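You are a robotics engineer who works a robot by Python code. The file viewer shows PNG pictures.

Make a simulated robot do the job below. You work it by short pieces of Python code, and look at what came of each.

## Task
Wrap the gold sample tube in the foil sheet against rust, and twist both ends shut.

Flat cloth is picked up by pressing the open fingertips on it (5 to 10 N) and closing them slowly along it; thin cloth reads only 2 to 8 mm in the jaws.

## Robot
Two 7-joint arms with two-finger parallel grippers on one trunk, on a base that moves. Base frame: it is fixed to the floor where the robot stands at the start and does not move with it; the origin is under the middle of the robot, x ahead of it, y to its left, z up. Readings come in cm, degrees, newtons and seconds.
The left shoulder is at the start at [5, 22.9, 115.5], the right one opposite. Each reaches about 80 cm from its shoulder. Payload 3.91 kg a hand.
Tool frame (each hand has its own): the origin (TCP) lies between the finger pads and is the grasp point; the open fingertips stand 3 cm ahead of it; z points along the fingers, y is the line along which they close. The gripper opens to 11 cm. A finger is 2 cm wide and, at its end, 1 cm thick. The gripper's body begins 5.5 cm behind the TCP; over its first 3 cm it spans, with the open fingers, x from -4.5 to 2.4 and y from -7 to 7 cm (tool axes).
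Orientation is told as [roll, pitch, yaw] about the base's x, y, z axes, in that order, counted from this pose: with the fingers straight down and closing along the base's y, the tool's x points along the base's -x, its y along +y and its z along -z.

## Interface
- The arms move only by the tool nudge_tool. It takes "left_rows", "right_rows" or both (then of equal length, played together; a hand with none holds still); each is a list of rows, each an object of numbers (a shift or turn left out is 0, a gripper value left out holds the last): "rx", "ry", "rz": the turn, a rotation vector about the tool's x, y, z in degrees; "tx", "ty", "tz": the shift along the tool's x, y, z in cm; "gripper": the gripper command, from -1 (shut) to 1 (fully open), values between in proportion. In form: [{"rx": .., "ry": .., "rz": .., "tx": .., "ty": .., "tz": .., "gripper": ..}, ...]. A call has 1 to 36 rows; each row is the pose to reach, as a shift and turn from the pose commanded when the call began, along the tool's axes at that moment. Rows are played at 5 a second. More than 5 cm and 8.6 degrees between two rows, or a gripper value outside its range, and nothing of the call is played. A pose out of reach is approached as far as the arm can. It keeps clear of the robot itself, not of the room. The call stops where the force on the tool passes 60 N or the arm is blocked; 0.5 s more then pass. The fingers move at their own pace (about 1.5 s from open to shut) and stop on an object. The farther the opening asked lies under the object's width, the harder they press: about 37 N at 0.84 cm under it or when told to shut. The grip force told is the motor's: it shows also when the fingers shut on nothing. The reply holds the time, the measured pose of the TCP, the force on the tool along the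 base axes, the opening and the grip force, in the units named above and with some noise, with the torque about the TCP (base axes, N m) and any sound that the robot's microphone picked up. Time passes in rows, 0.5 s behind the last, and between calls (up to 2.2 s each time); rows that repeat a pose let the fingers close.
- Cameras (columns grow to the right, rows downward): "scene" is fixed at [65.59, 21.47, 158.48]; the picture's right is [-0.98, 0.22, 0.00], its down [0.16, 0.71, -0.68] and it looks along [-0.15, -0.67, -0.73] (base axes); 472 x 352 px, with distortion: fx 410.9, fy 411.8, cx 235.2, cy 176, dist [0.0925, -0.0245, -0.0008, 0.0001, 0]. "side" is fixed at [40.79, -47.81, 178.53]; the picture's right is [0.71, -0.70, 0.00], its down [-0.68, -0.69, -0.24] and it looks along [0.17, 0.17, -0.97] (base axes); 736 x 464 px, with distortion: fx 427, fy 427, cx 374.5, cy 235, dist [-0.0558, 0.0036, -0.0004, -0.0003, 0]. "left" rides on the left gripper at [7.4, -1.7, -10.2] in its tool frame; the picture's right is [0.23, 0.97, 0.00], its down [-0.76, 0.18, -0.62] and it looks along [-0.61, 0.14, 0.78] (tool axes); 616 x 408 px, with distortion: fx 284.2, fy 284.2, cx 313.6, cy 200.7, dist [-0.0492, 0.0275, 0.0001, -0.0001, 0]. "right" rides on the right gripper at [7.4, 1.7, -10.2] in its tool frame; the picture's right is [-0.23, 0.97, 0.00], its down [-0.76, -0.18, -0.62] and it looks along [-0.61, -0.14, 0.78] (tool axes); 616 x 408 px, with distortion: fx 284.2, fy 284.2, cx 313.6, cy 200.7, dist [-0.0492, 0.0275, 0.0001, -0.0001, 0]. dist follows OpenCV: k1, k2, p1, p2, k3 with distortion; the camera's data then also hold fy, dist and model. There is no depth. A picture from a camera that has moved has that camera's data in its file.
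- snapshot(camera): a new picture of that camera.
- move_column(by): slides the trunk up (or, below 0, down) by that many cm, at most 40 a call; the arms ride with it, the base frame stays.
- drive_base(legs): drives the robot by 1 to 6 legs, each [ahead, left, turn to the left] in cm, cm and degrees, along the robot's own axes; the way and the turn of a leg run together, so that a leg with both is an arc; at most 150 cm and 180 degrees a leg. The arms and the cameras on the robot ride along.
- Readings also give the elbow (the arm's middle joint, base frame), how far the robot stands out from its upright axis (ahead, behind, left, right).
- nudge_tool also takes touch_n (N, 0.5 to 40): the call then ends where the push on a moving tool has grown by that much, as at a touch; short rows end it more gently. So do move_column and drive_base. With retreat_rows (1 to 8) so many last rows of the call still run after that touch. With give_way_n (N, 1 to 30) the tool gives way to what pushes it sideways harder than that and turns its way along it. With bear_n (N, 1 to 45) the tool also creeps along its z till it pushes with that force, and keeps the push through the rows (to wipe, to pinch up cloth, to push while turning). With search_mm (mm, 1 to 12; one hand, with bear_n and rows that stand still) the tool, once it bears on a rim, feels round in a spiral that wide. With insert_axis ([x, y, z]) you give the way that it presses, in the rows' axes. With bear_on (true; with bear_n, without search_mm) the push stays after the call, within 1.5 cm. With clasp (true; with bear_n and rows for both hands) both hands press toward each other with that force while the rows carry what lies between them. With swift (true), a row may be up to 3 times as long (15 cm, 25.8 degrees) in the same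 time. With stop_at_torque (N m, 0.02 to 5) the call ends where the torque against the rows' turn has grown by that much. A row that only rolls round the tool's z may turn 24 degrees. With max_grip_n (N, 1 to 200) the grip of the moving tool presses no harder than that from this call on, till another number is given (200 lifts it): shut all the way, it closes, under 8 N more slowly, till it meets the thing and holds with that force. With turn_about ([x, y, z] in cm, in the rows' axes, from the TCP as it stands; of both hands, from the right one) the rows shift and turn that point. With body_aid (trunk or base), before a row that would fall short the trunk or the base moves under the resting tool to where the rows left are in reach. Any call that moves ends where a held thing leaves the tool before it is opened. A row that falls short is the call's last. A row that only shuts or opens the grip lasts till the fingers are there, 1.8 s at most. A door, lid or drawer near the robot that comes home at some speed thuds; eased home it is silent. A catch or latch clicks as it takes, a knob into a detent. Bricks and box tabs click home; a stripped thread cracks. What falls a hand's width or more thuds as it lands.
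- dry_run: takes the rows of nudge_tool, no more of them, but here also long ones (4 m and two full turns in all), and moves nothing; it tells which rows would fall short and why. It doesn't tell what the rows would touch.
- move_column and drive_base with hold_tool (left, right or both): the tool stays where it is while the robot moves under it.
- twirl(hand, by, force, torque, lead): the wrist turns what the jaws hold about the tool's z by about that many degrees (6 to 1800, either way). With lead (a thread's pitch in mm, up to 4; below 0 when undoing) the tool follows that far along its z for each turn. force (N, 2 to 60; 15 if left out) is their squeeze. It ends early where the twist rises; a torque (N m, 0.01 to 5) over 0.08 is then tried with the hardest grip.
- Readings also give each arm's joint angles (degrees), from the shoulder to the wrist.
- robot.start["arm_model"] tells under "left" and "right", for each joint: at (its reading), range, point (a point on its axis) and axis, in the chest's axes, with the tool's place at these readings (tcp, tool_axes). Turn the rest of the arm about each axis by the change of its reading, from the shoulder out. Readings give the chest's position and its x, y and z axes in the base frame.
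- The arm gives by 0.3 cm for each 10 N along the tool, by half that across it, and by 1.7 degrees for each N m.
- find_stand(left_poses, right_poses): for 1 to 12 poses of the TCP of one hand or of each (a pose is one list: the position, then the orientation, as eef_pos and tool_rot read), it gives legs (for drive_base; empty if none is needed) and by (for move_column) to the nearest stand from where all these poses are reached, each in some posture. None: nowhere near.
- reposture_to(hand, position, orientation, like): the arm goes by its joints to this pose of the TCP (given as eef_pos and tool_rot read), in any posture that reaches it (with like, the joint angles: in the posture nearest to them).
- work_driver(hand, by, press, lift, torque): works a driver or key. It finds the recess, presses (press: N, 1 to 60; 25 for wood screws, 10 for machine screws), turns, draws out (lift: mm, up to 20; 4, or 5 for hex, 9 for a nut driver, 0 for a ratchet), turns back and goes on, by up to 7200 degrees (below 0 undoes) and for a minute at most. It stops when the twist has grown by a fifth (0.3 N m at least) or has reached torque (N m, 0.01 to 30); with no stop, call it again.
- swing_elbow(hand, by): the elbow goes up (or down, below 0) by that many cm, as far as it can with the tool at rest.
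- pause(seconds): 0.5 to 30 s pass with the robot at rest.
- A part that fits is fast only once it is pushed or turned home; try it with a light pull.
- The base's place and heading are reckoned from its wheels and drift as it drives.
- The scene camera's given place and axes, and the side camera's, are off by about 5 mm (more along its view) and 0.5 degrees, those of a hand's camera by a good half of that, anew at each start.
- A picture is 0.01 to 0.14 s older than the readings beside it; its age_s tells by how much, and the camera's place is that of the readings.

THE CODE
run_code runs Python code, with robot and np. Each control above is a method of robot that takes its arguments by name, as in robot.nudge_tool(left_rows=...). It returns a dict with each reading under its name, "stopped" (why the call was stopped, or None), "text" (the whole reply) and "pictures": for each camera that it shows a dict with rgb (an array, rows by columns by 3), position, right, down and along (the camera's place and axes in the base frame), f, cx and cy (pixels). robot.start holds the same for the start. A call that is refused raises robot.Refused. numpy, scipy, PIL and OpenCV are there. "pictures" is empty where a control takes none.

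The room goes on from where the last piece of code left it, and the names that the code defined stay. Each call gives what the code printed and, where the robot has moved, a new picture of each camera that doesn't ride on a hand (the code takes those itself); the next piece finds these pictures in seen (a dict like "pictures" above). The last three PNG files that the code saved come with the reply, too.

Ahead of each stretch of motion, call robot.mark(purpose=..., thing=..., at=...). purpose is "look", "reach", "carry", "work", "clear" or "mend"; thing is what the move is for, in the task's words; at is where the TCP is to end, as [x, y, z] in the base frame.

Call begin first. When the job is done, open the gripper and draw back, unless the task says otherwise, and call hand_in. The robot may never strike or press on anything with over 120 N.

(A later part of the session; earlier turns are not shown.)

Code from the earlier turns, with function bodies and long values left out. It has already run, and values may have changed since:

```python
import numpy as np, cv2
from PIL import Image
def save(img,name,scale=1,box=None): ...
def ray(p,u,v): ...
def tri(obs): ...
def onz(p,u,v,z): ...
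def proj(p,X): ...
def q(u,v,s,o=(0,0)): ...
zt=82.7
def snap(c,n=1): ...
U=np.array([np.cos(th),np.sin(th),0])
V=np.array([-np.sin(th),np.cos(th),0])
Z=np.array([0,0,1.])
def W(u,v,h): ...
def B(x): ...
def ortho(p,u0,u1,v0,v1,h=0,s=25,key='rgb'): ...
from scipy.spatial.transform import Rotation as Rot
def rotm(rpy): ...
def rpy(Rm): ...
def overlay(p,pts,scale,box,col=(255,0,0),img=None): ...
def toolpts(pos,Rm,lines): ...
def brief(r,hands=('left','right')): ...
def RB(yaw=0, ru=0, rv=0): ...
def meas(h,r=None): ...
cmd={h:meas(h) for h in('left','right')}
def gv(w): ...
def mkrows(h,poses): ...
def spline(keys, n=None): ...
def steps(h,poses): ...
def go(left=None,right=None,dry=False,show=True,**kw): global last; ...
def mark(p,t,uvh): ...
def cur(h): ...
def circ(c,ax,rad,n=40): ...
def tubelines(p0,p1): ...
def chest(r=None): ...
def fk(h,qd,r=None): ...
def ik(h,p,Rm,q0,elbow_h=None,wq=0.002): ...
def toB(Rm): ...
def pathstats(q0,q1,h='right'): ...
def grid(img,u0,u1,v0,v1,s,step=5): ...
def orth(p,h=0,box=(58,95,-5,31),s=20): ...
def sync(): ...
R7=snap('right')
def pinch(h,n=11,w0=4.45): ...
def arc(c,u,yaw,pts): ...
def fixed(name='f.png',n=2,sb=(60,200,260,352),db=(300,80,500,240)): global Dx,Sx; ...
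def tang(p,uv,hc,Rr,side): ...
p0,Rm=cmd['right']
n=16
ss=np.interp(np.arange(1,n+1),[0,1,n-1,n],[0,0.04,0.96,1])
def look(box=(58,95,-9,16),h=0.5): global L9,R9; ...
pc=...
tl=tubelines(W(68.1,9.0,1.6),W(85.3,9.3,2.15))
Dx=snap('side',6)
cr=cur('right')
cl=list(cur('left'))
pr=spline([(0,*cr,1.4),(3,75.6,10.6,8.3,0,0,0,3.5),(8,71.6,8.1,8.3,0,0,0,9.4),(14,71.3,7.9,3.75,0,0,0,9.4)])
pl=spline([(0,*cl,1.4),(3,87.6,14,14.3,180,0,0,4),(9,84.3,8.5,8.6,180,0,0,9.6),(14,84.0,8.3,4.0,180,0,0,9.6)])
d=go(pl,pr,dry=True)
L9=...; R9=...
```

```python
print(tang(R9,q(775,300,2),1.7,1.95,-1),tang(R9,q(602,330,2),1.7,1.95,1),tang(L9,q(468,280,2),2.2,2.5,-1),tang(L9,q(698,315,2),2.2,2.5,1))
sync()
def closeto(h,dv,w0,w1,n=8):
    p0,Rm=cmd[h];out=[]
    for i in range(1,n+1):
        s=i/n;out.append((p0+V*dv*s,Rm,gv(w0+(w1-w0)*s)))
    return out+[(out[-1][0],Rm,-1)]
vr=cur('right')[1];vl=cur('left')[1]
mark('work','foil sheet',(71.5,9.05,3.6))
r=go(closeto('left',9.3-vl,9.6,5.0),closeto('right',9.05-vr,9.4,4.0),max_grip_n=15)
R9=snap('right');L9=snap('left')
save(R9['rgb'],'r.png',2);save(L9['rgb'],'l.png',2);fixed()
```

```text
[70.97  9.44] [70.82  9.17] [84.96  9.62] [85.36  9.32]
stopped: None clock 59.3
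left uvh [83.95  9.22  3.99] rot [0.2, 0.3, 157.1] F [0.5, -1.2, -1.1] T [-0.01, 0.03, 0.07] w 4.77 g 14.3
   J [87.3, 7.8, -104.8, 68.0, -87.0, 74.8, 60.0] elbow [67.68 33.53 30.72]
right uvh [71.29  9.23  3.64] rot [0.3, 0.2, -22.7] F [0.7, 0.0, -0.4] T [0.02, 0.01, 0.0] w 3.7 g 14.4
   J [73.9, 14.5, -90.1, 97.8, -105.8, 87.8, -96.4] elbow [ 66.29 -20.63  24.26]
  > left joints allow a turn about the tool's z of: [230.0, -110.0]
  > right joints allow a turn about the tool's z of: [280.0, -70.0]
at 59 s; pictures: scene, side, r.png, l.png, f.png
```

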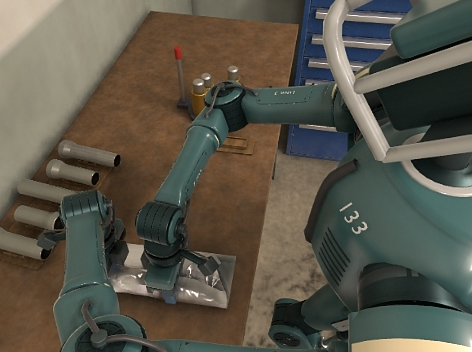

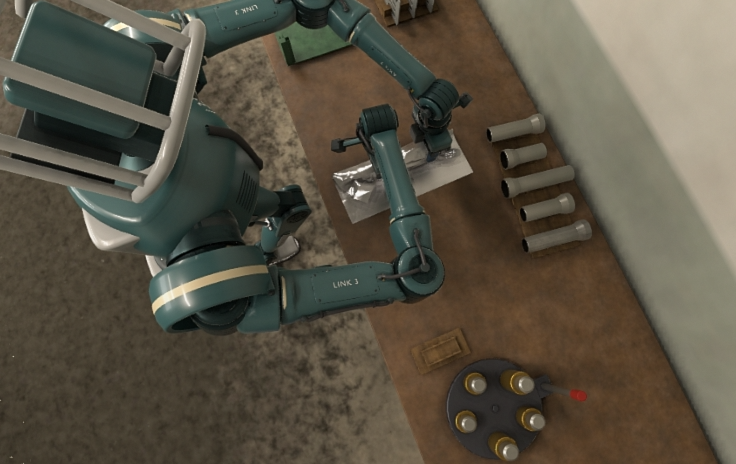

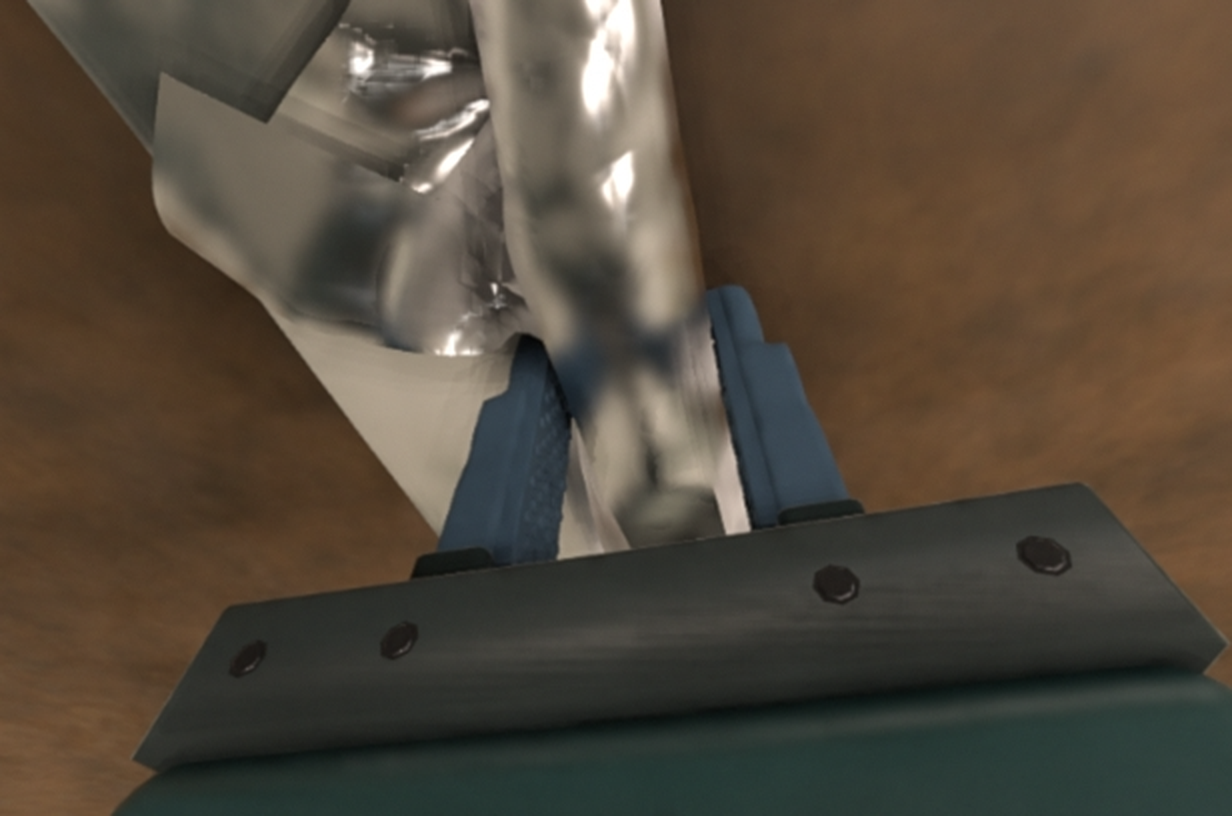

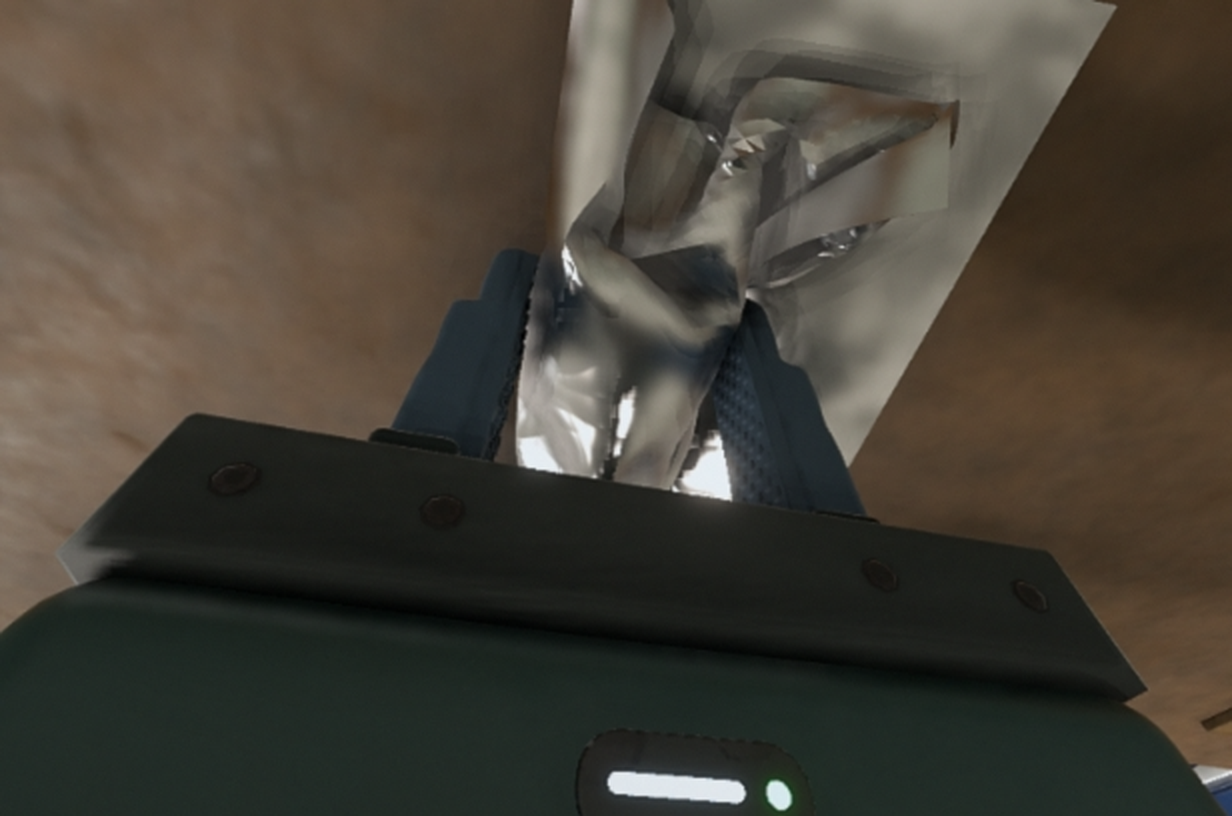

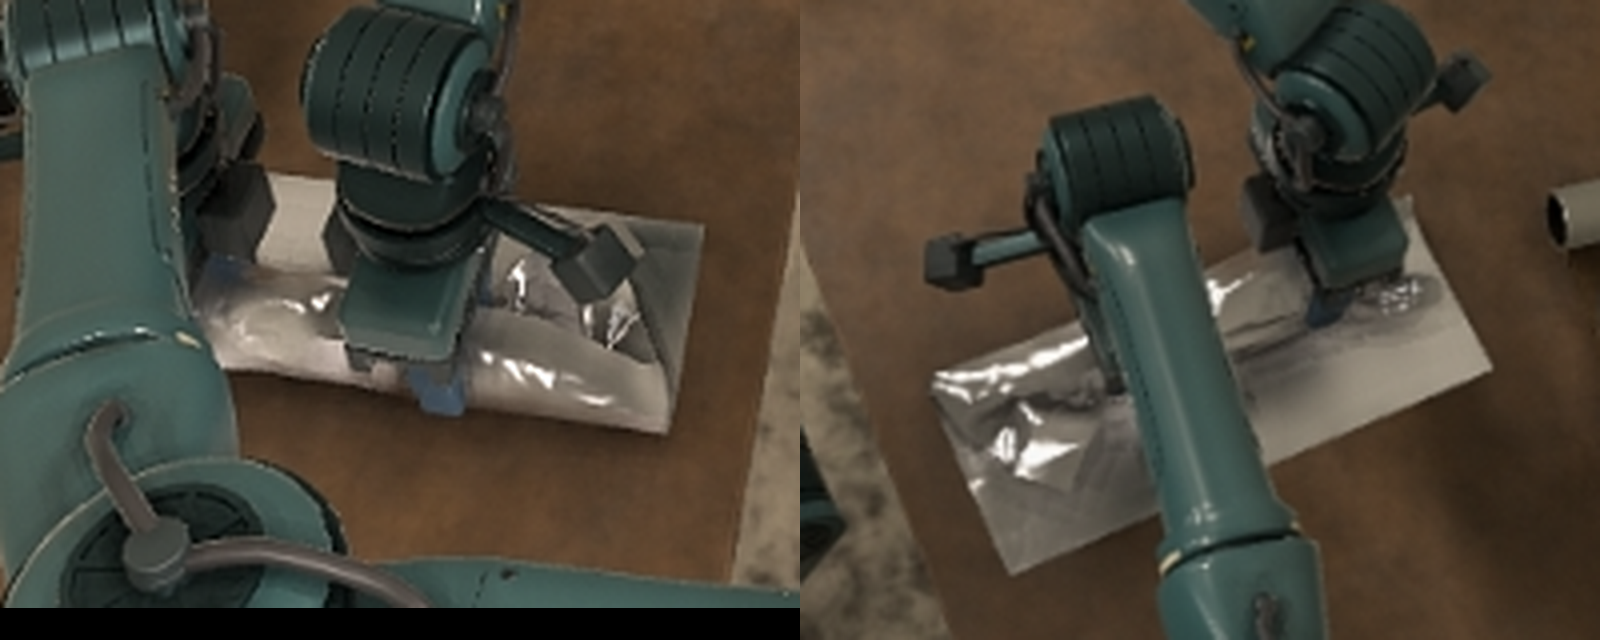

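```python
sync()
def griproll(h,axis_h,Rr,ang,n,lift=0.1):
    p0,Rm=cmd[h];b=B(p0);c=W(b[0],b[1],axis_h);out=[]
    for i in range(1,n+1):
        s=i/n;s=s*s*(3-2*s)*0.5+0.5*s;a=np.radians(ang*s)
        Q=Rot.from_rotvec(U*a).as_matrix()
        out.append((c-V*Rr*a+Z*lift*s+Q@(p0-c),Q@Rm,None))
    return out
pl=griproll('left',2.2,2.2,25,7);pr=griproll('right',1.75,2.1,25,7)
d=go(pl,pr,dry=True)
if 'every row is in reach' in d['text']:
    mark('work','gold sample tube in the foil',B(pr[-1][0]))
    r=go(pl,pr)
    R9=snap('right');L9=snap('left')
    save(R9['rgb'],'r.png',2);save(L9['rgb'],'l.png',2);fixed()
```

```text
{'left': (np.float64(0.31), np.float64(4.45)), 'right': (np.float64(0.31), np.float64(4.45))}
every row is in reach
stopped: None clock 61.2
left uvh [83.95  7.51  3.88] rot [-24.7, 0.2, 157.0] F [-0.5, -1.3, 0.4] T [-0.09, -0.05, 0.07] w 4.77 g 14.5
   J [86.6, -12.9, -113.5, 45.5, -89.4, 92.3, 58.6] elbow [66.43 22.37 30.17]
right uvh [71.36  7.36  3.38] rot [25.2, 0.0, -22.5] F [0.1, 0.7, 0.6] T [-0.02, 0.0, 0.08] w 3.7 g 14.9
   J [64.7, 31.4, -82.8, 107.8, -105.3, 66.3, -106.7] elbow [ 61.66 -29.21  21.15]
  > left joints allow a turn about the tool's z of: [230.0, -110.0]
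  > right joints allow a turn about the tool's z of: [310.0, -60.0]
at 61 s; pictures: scene, side, r.png, l.png, f.png
```

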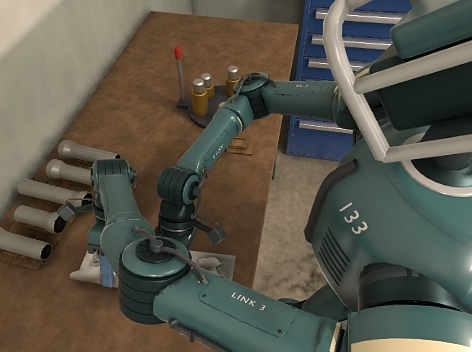

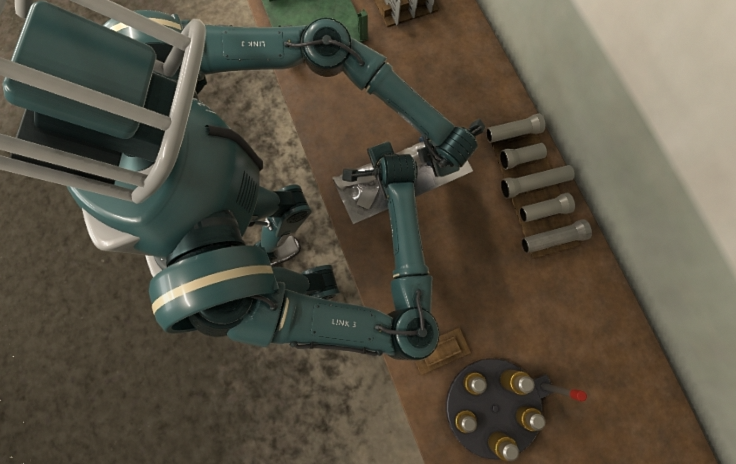

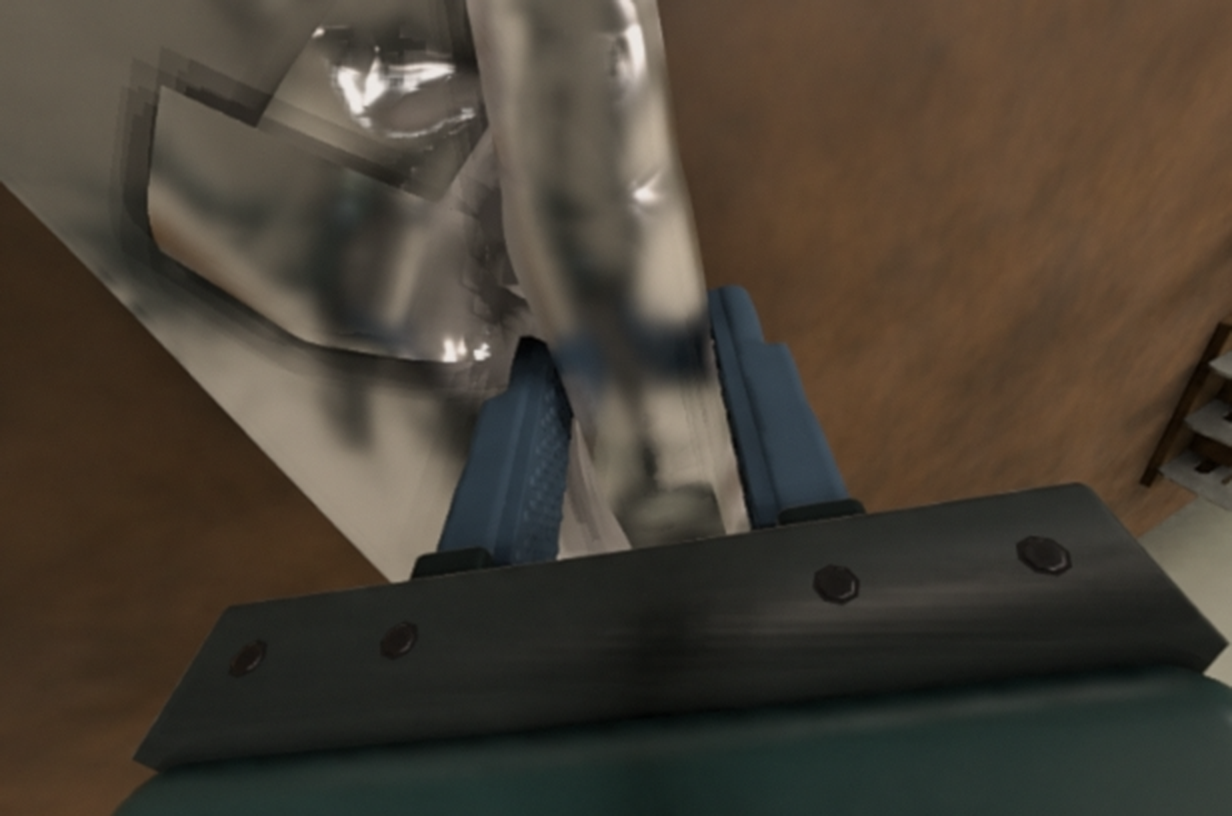

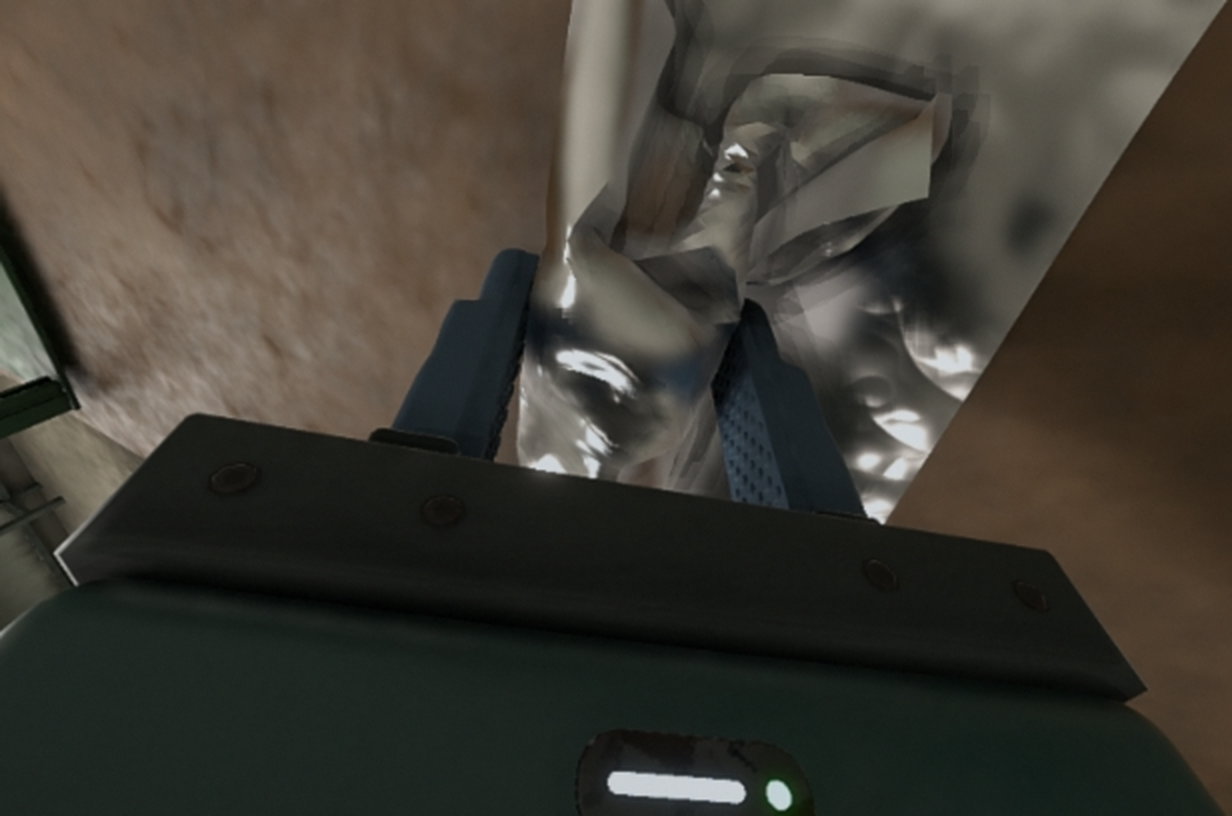

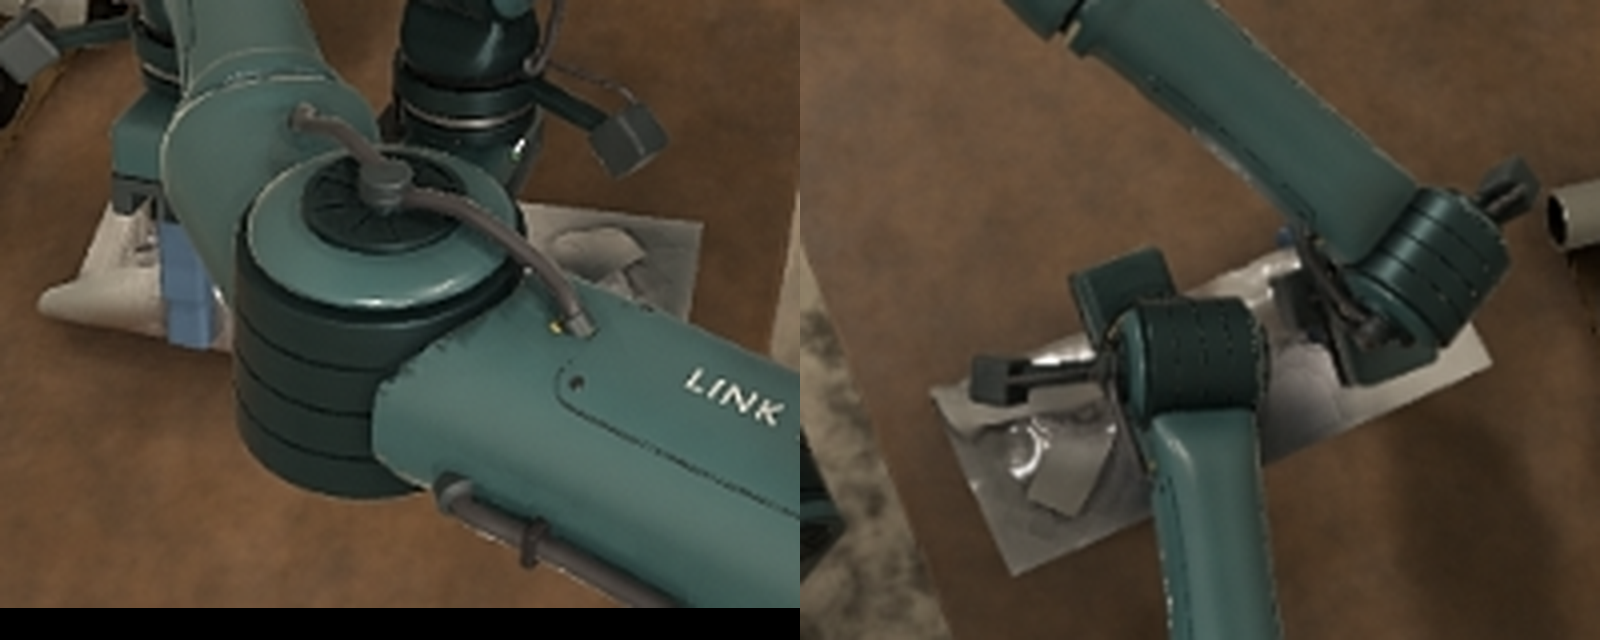

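```python
sync()
cr=cur('right');cl=list(cur('left'));cl[3]%=360
print(np.array(cr),np.array(cl))
s25,c25=np.sin(np.radians(25)),np.cos(np.radians(25))
def off(c,dy,dz): return (c[0],c[1]+dy*c25-dz*s25,c[2]+dy*s25+dz*c25)
pr=spline([(0,*cr,3.7),(2,*off(cr,0.15,0.05),0,25,0,4.4),(3,*off(cr,0.2,0.3),0,25,0,4.7),(7,*off(cr,0.4,3.8),0,21,0,4.7),(11,74.6,8.4,8.6,0,7,0,2.2),(15,76.3,9.9,7.6,0,0,0,1.4)])
pl=spline([(0,*cl,4.8),(2,*off(cl,0.15,0.05),180,25,0,5.5),(3,*off(cl,0.2,0.3),180,25,0,5.8),(7,*off(cl,0.4,4.4),180,21,0,5.8),(11,87,9,13.5,180,7,0,9),(15,89,11,17,180,0,0,11)])
d=go(pl,pr,dry=True)
if 'every row is in reach' in d['text']:
    mark('reach','gold sample tube in the foil',(76.3,9.9,6.3))
    r=go(pl,pr)
    look()
```

```text
[71.36  7.36  3.38  0.44 25.2   0.19] [ 83.95   7.51   3.88 179.89  24.7   -0.25]
{'left': (np.float64(2.03), np.float64(4.18)), 'right': (np.float64(1.37), np.float64(4.18))}
every row is in reach
stopped: None clock 64.6
left uvh [88.95 10.85 17.13] rot [0.1, -0.2, 156.9] F [0.1, 0.6, 0.2] T [0.0, 0.01, -0.02] w 10.98 g 0.1
   J [97.4, 5.3, -97.7, 54.3, -79.7, 88.8, 48.0] elbow [67.48 32.04 36.45]
right uvh [76.26  9.79  7.52] rot [-0.2, 0.3, -23.2] F [-1.0, 0.6, 0.0] T [-0.02, -0.01, 0.0] w 1.58 g 0.1
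   J [79.2, 11.0, -87.5, 86.8, -100.2, 90.1, -103.9] elbow [ 67.34 -18.77  26.88]
  > left joints allow a turn about the tool's z of: [170.0, -120.0]
  > right joints allow a turn about the tool's z of: [290.0, -60.0]
at 65 s; pictures: scene, side, h.png, f.png, o.png
```

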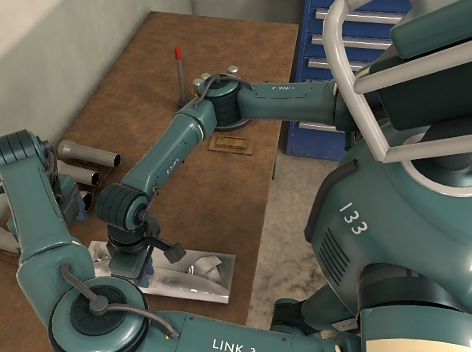

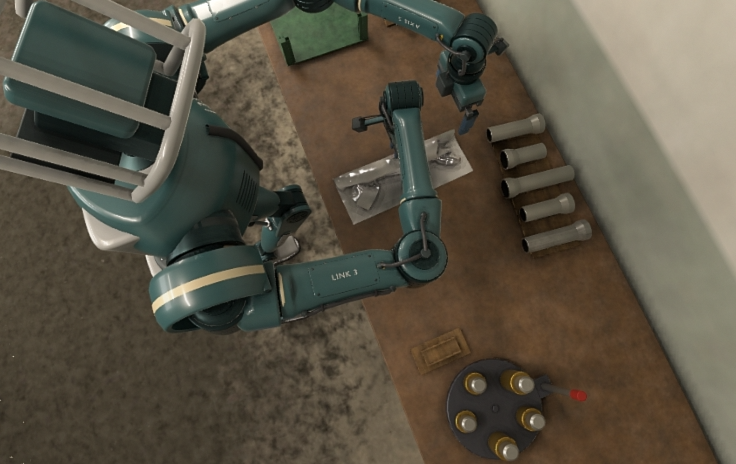

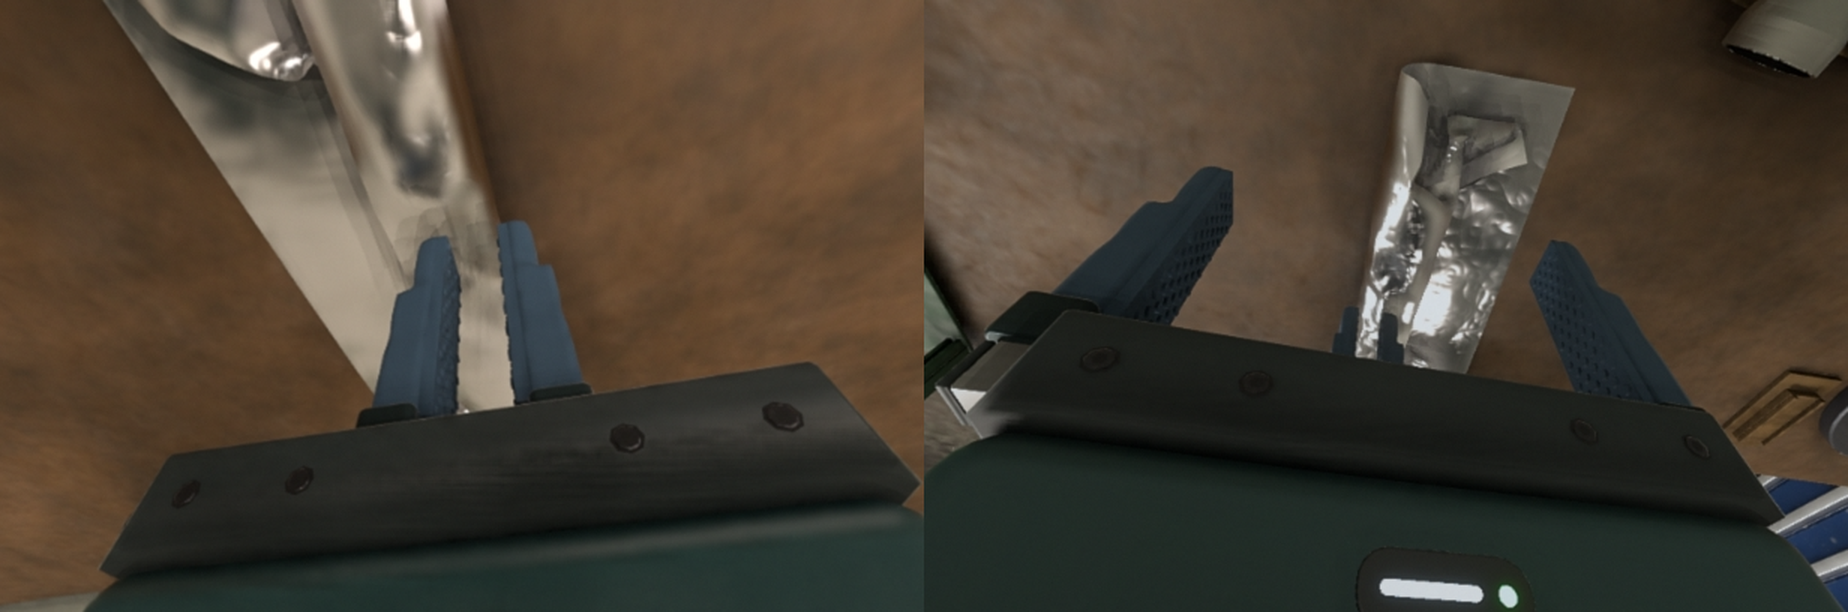

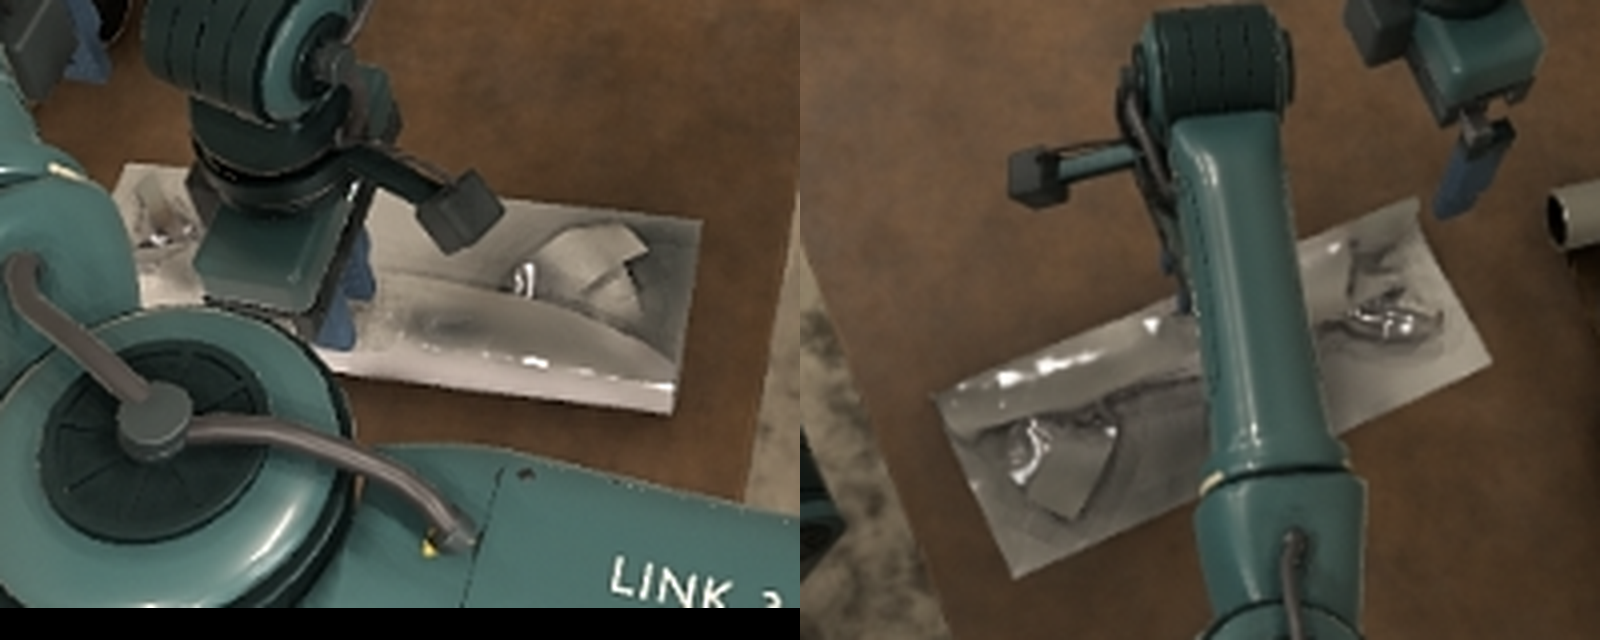

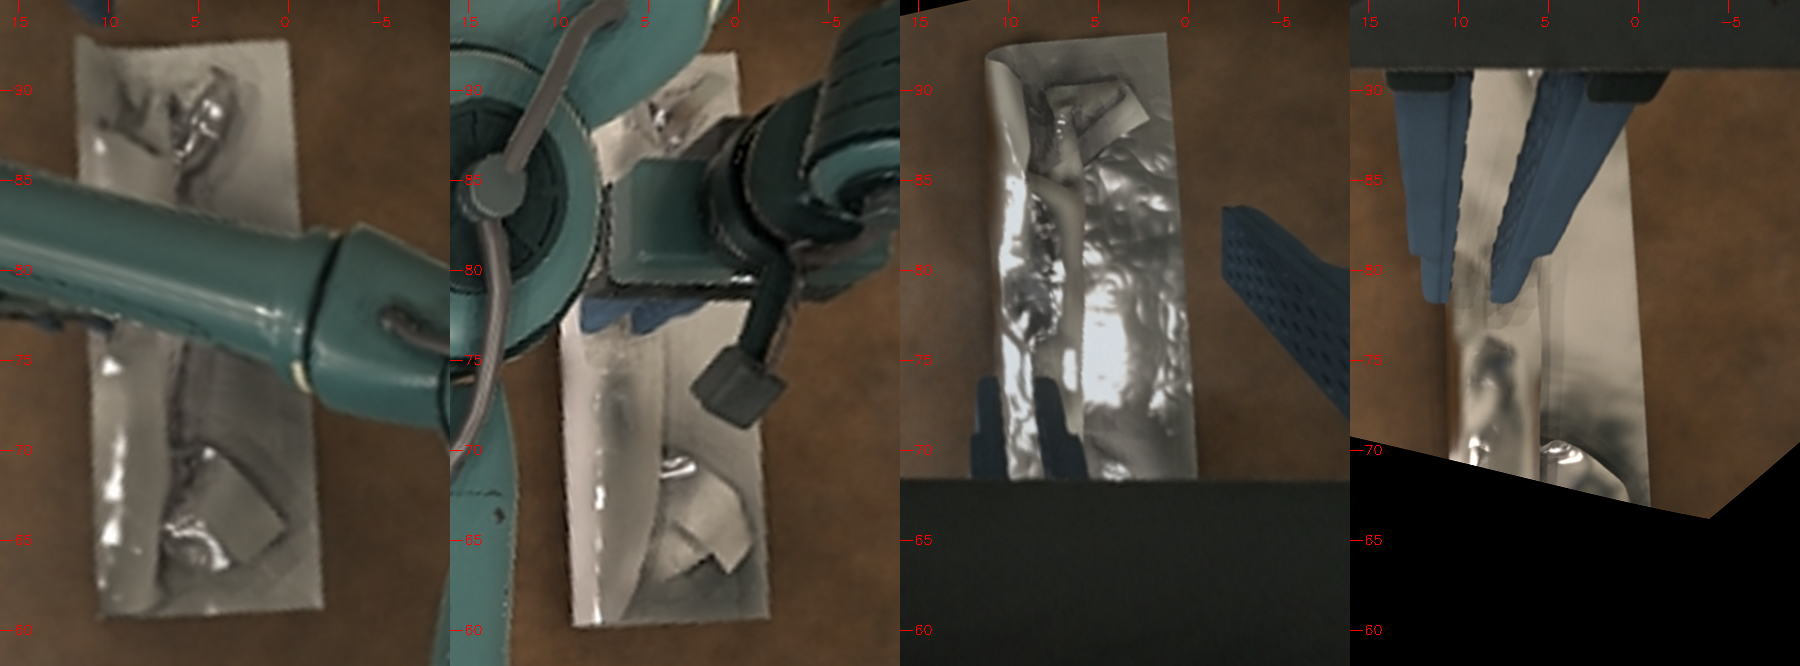

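```python
def stroke(dist,dh,n=14,du=0,f=6):
    sync();p0,Rm=cmd['right']
    pr=[(p0-Z*dh*s,Rm,None) for s in (0.5,1,1,1)]
    ss=np.interp(np.arange(1,n+1),[0,1,n-1,n],[0,0.04,0.96,1])
    pr+=[(p0-Z*dh-V*dist*s+U*du*s,Rm,None) for s in ss]
    mark('work','gold sample tube in the foil',B(pr[-1][0])-np.array([0,0,0.6]))
    return go(right=pr,bear_n=f)
r=stroke(7.6,0.7)
look()
```

```text
stopped: None clock 68.5
right uvh [76.36  2.31  6.16] rot [0.1, 0.0, -22.8] F [-1.9, -0.2, 5.1] T [0.08, -0.04, -0.01] w 1.37 g 0.1
   J [78.0, 24.1, -88.4, 96.2, -101.3, 87.9, -107.6] elbow [ 65.28 -25.51  26.78]
  > right joints allow a turn about the tool's z of: [290.0, -60.0]
at 69 s; pictures: scene, side, h.png, f.png, o.png
```

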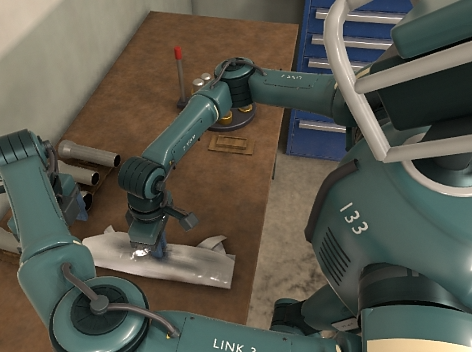

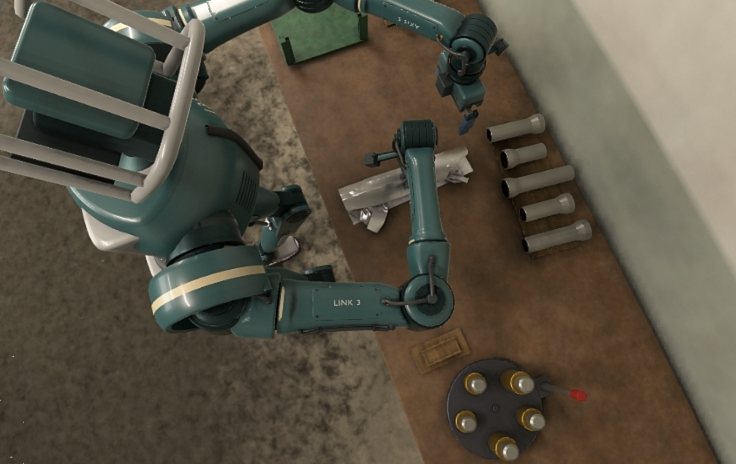

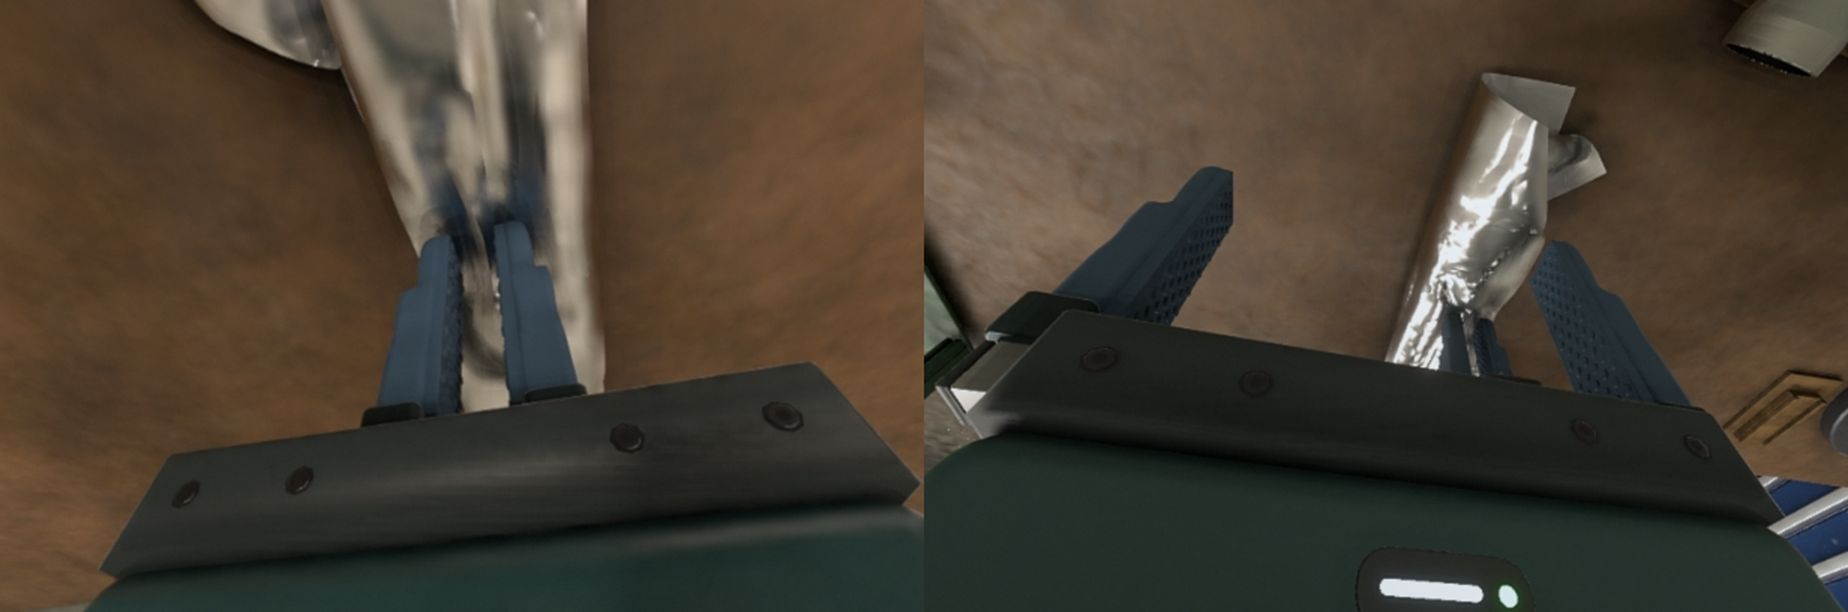

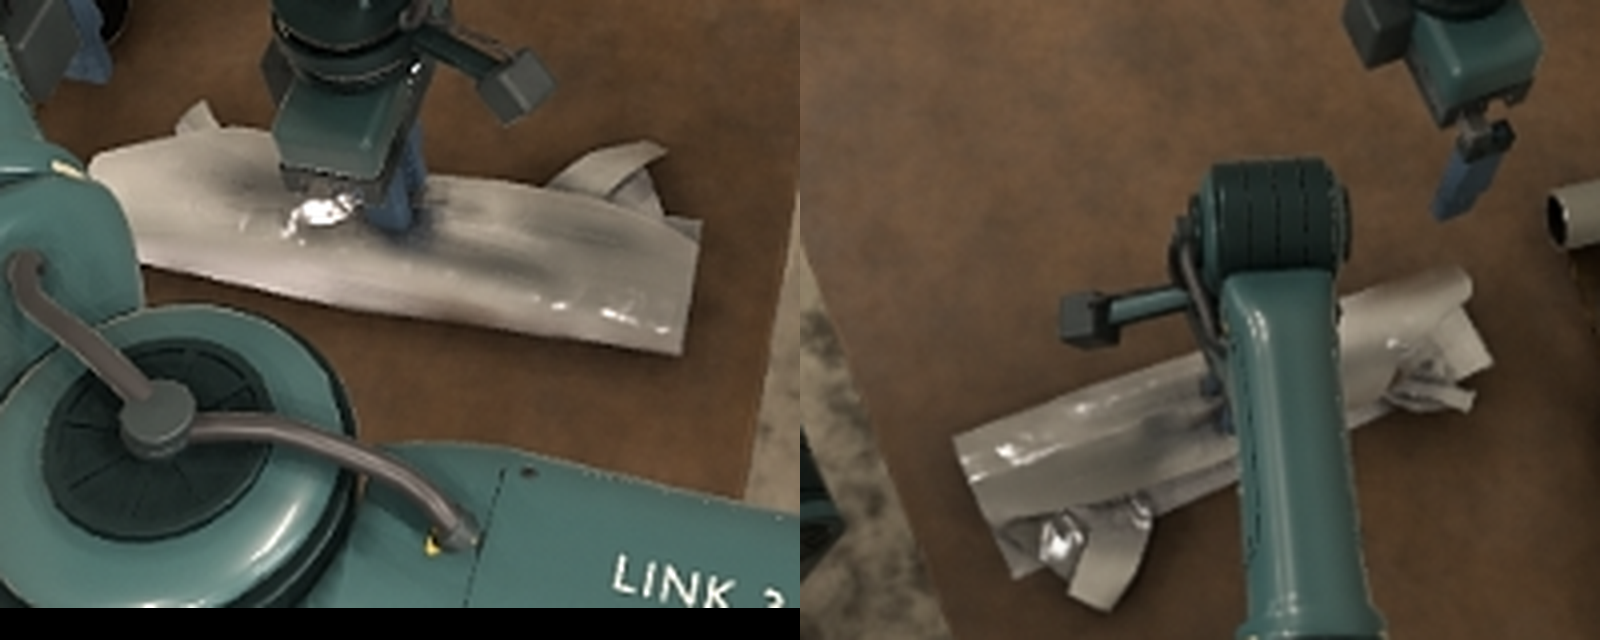

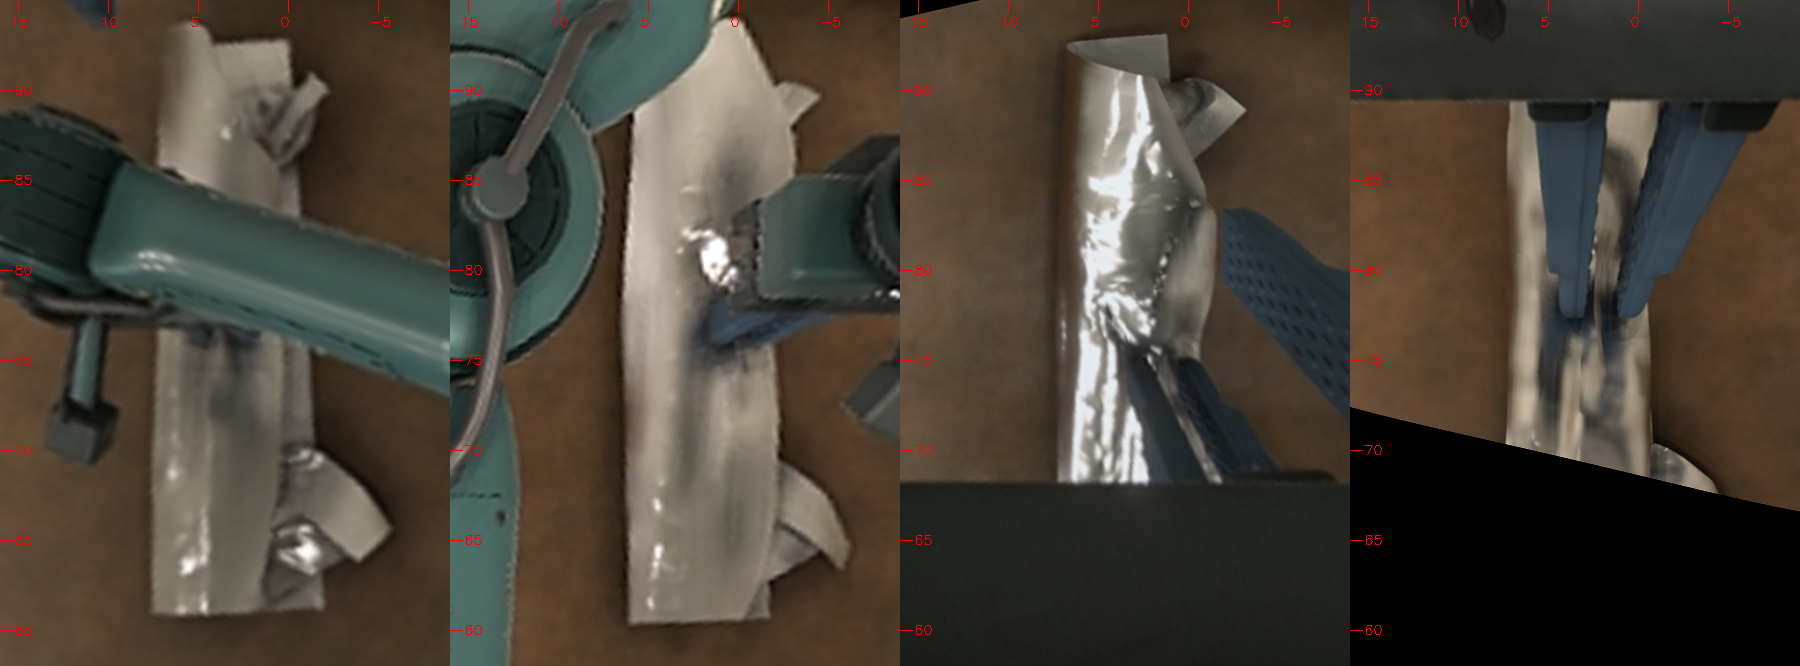

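```python
sync()
p0,Rm=cmd['right']
n=14;ss=np.interp(np.arange(1,n+1),[0,1,n-1,n],[0,0.04,0.96,1])
pr=[(p0+V*7.9*s,Rm,None) for s in ss]
mark('mend','foil sheet',(76.3,10.2,6.2))
r=go(right=pr,bear_n=6)
look()
```

```text
stopped: None clock 71.7
right uvh [76.36 10.3   6.23] rot [-0.4, -0.1, -23.0] F [0.0, 0.7, 5.1] T [-0.04, -0.01, -0.02] w 1.37 g 0.0
   J [78.4, 10.2, -88.7, 85.9, -101.4, 88.8, -104.0] elbow [ 66.98 -18.16  26.38]
  > right joints allow a turn about the tool's z of: [290.0, -60.0]
at 72 s; pictures: scene, side, h.png, f.png, o.png
```

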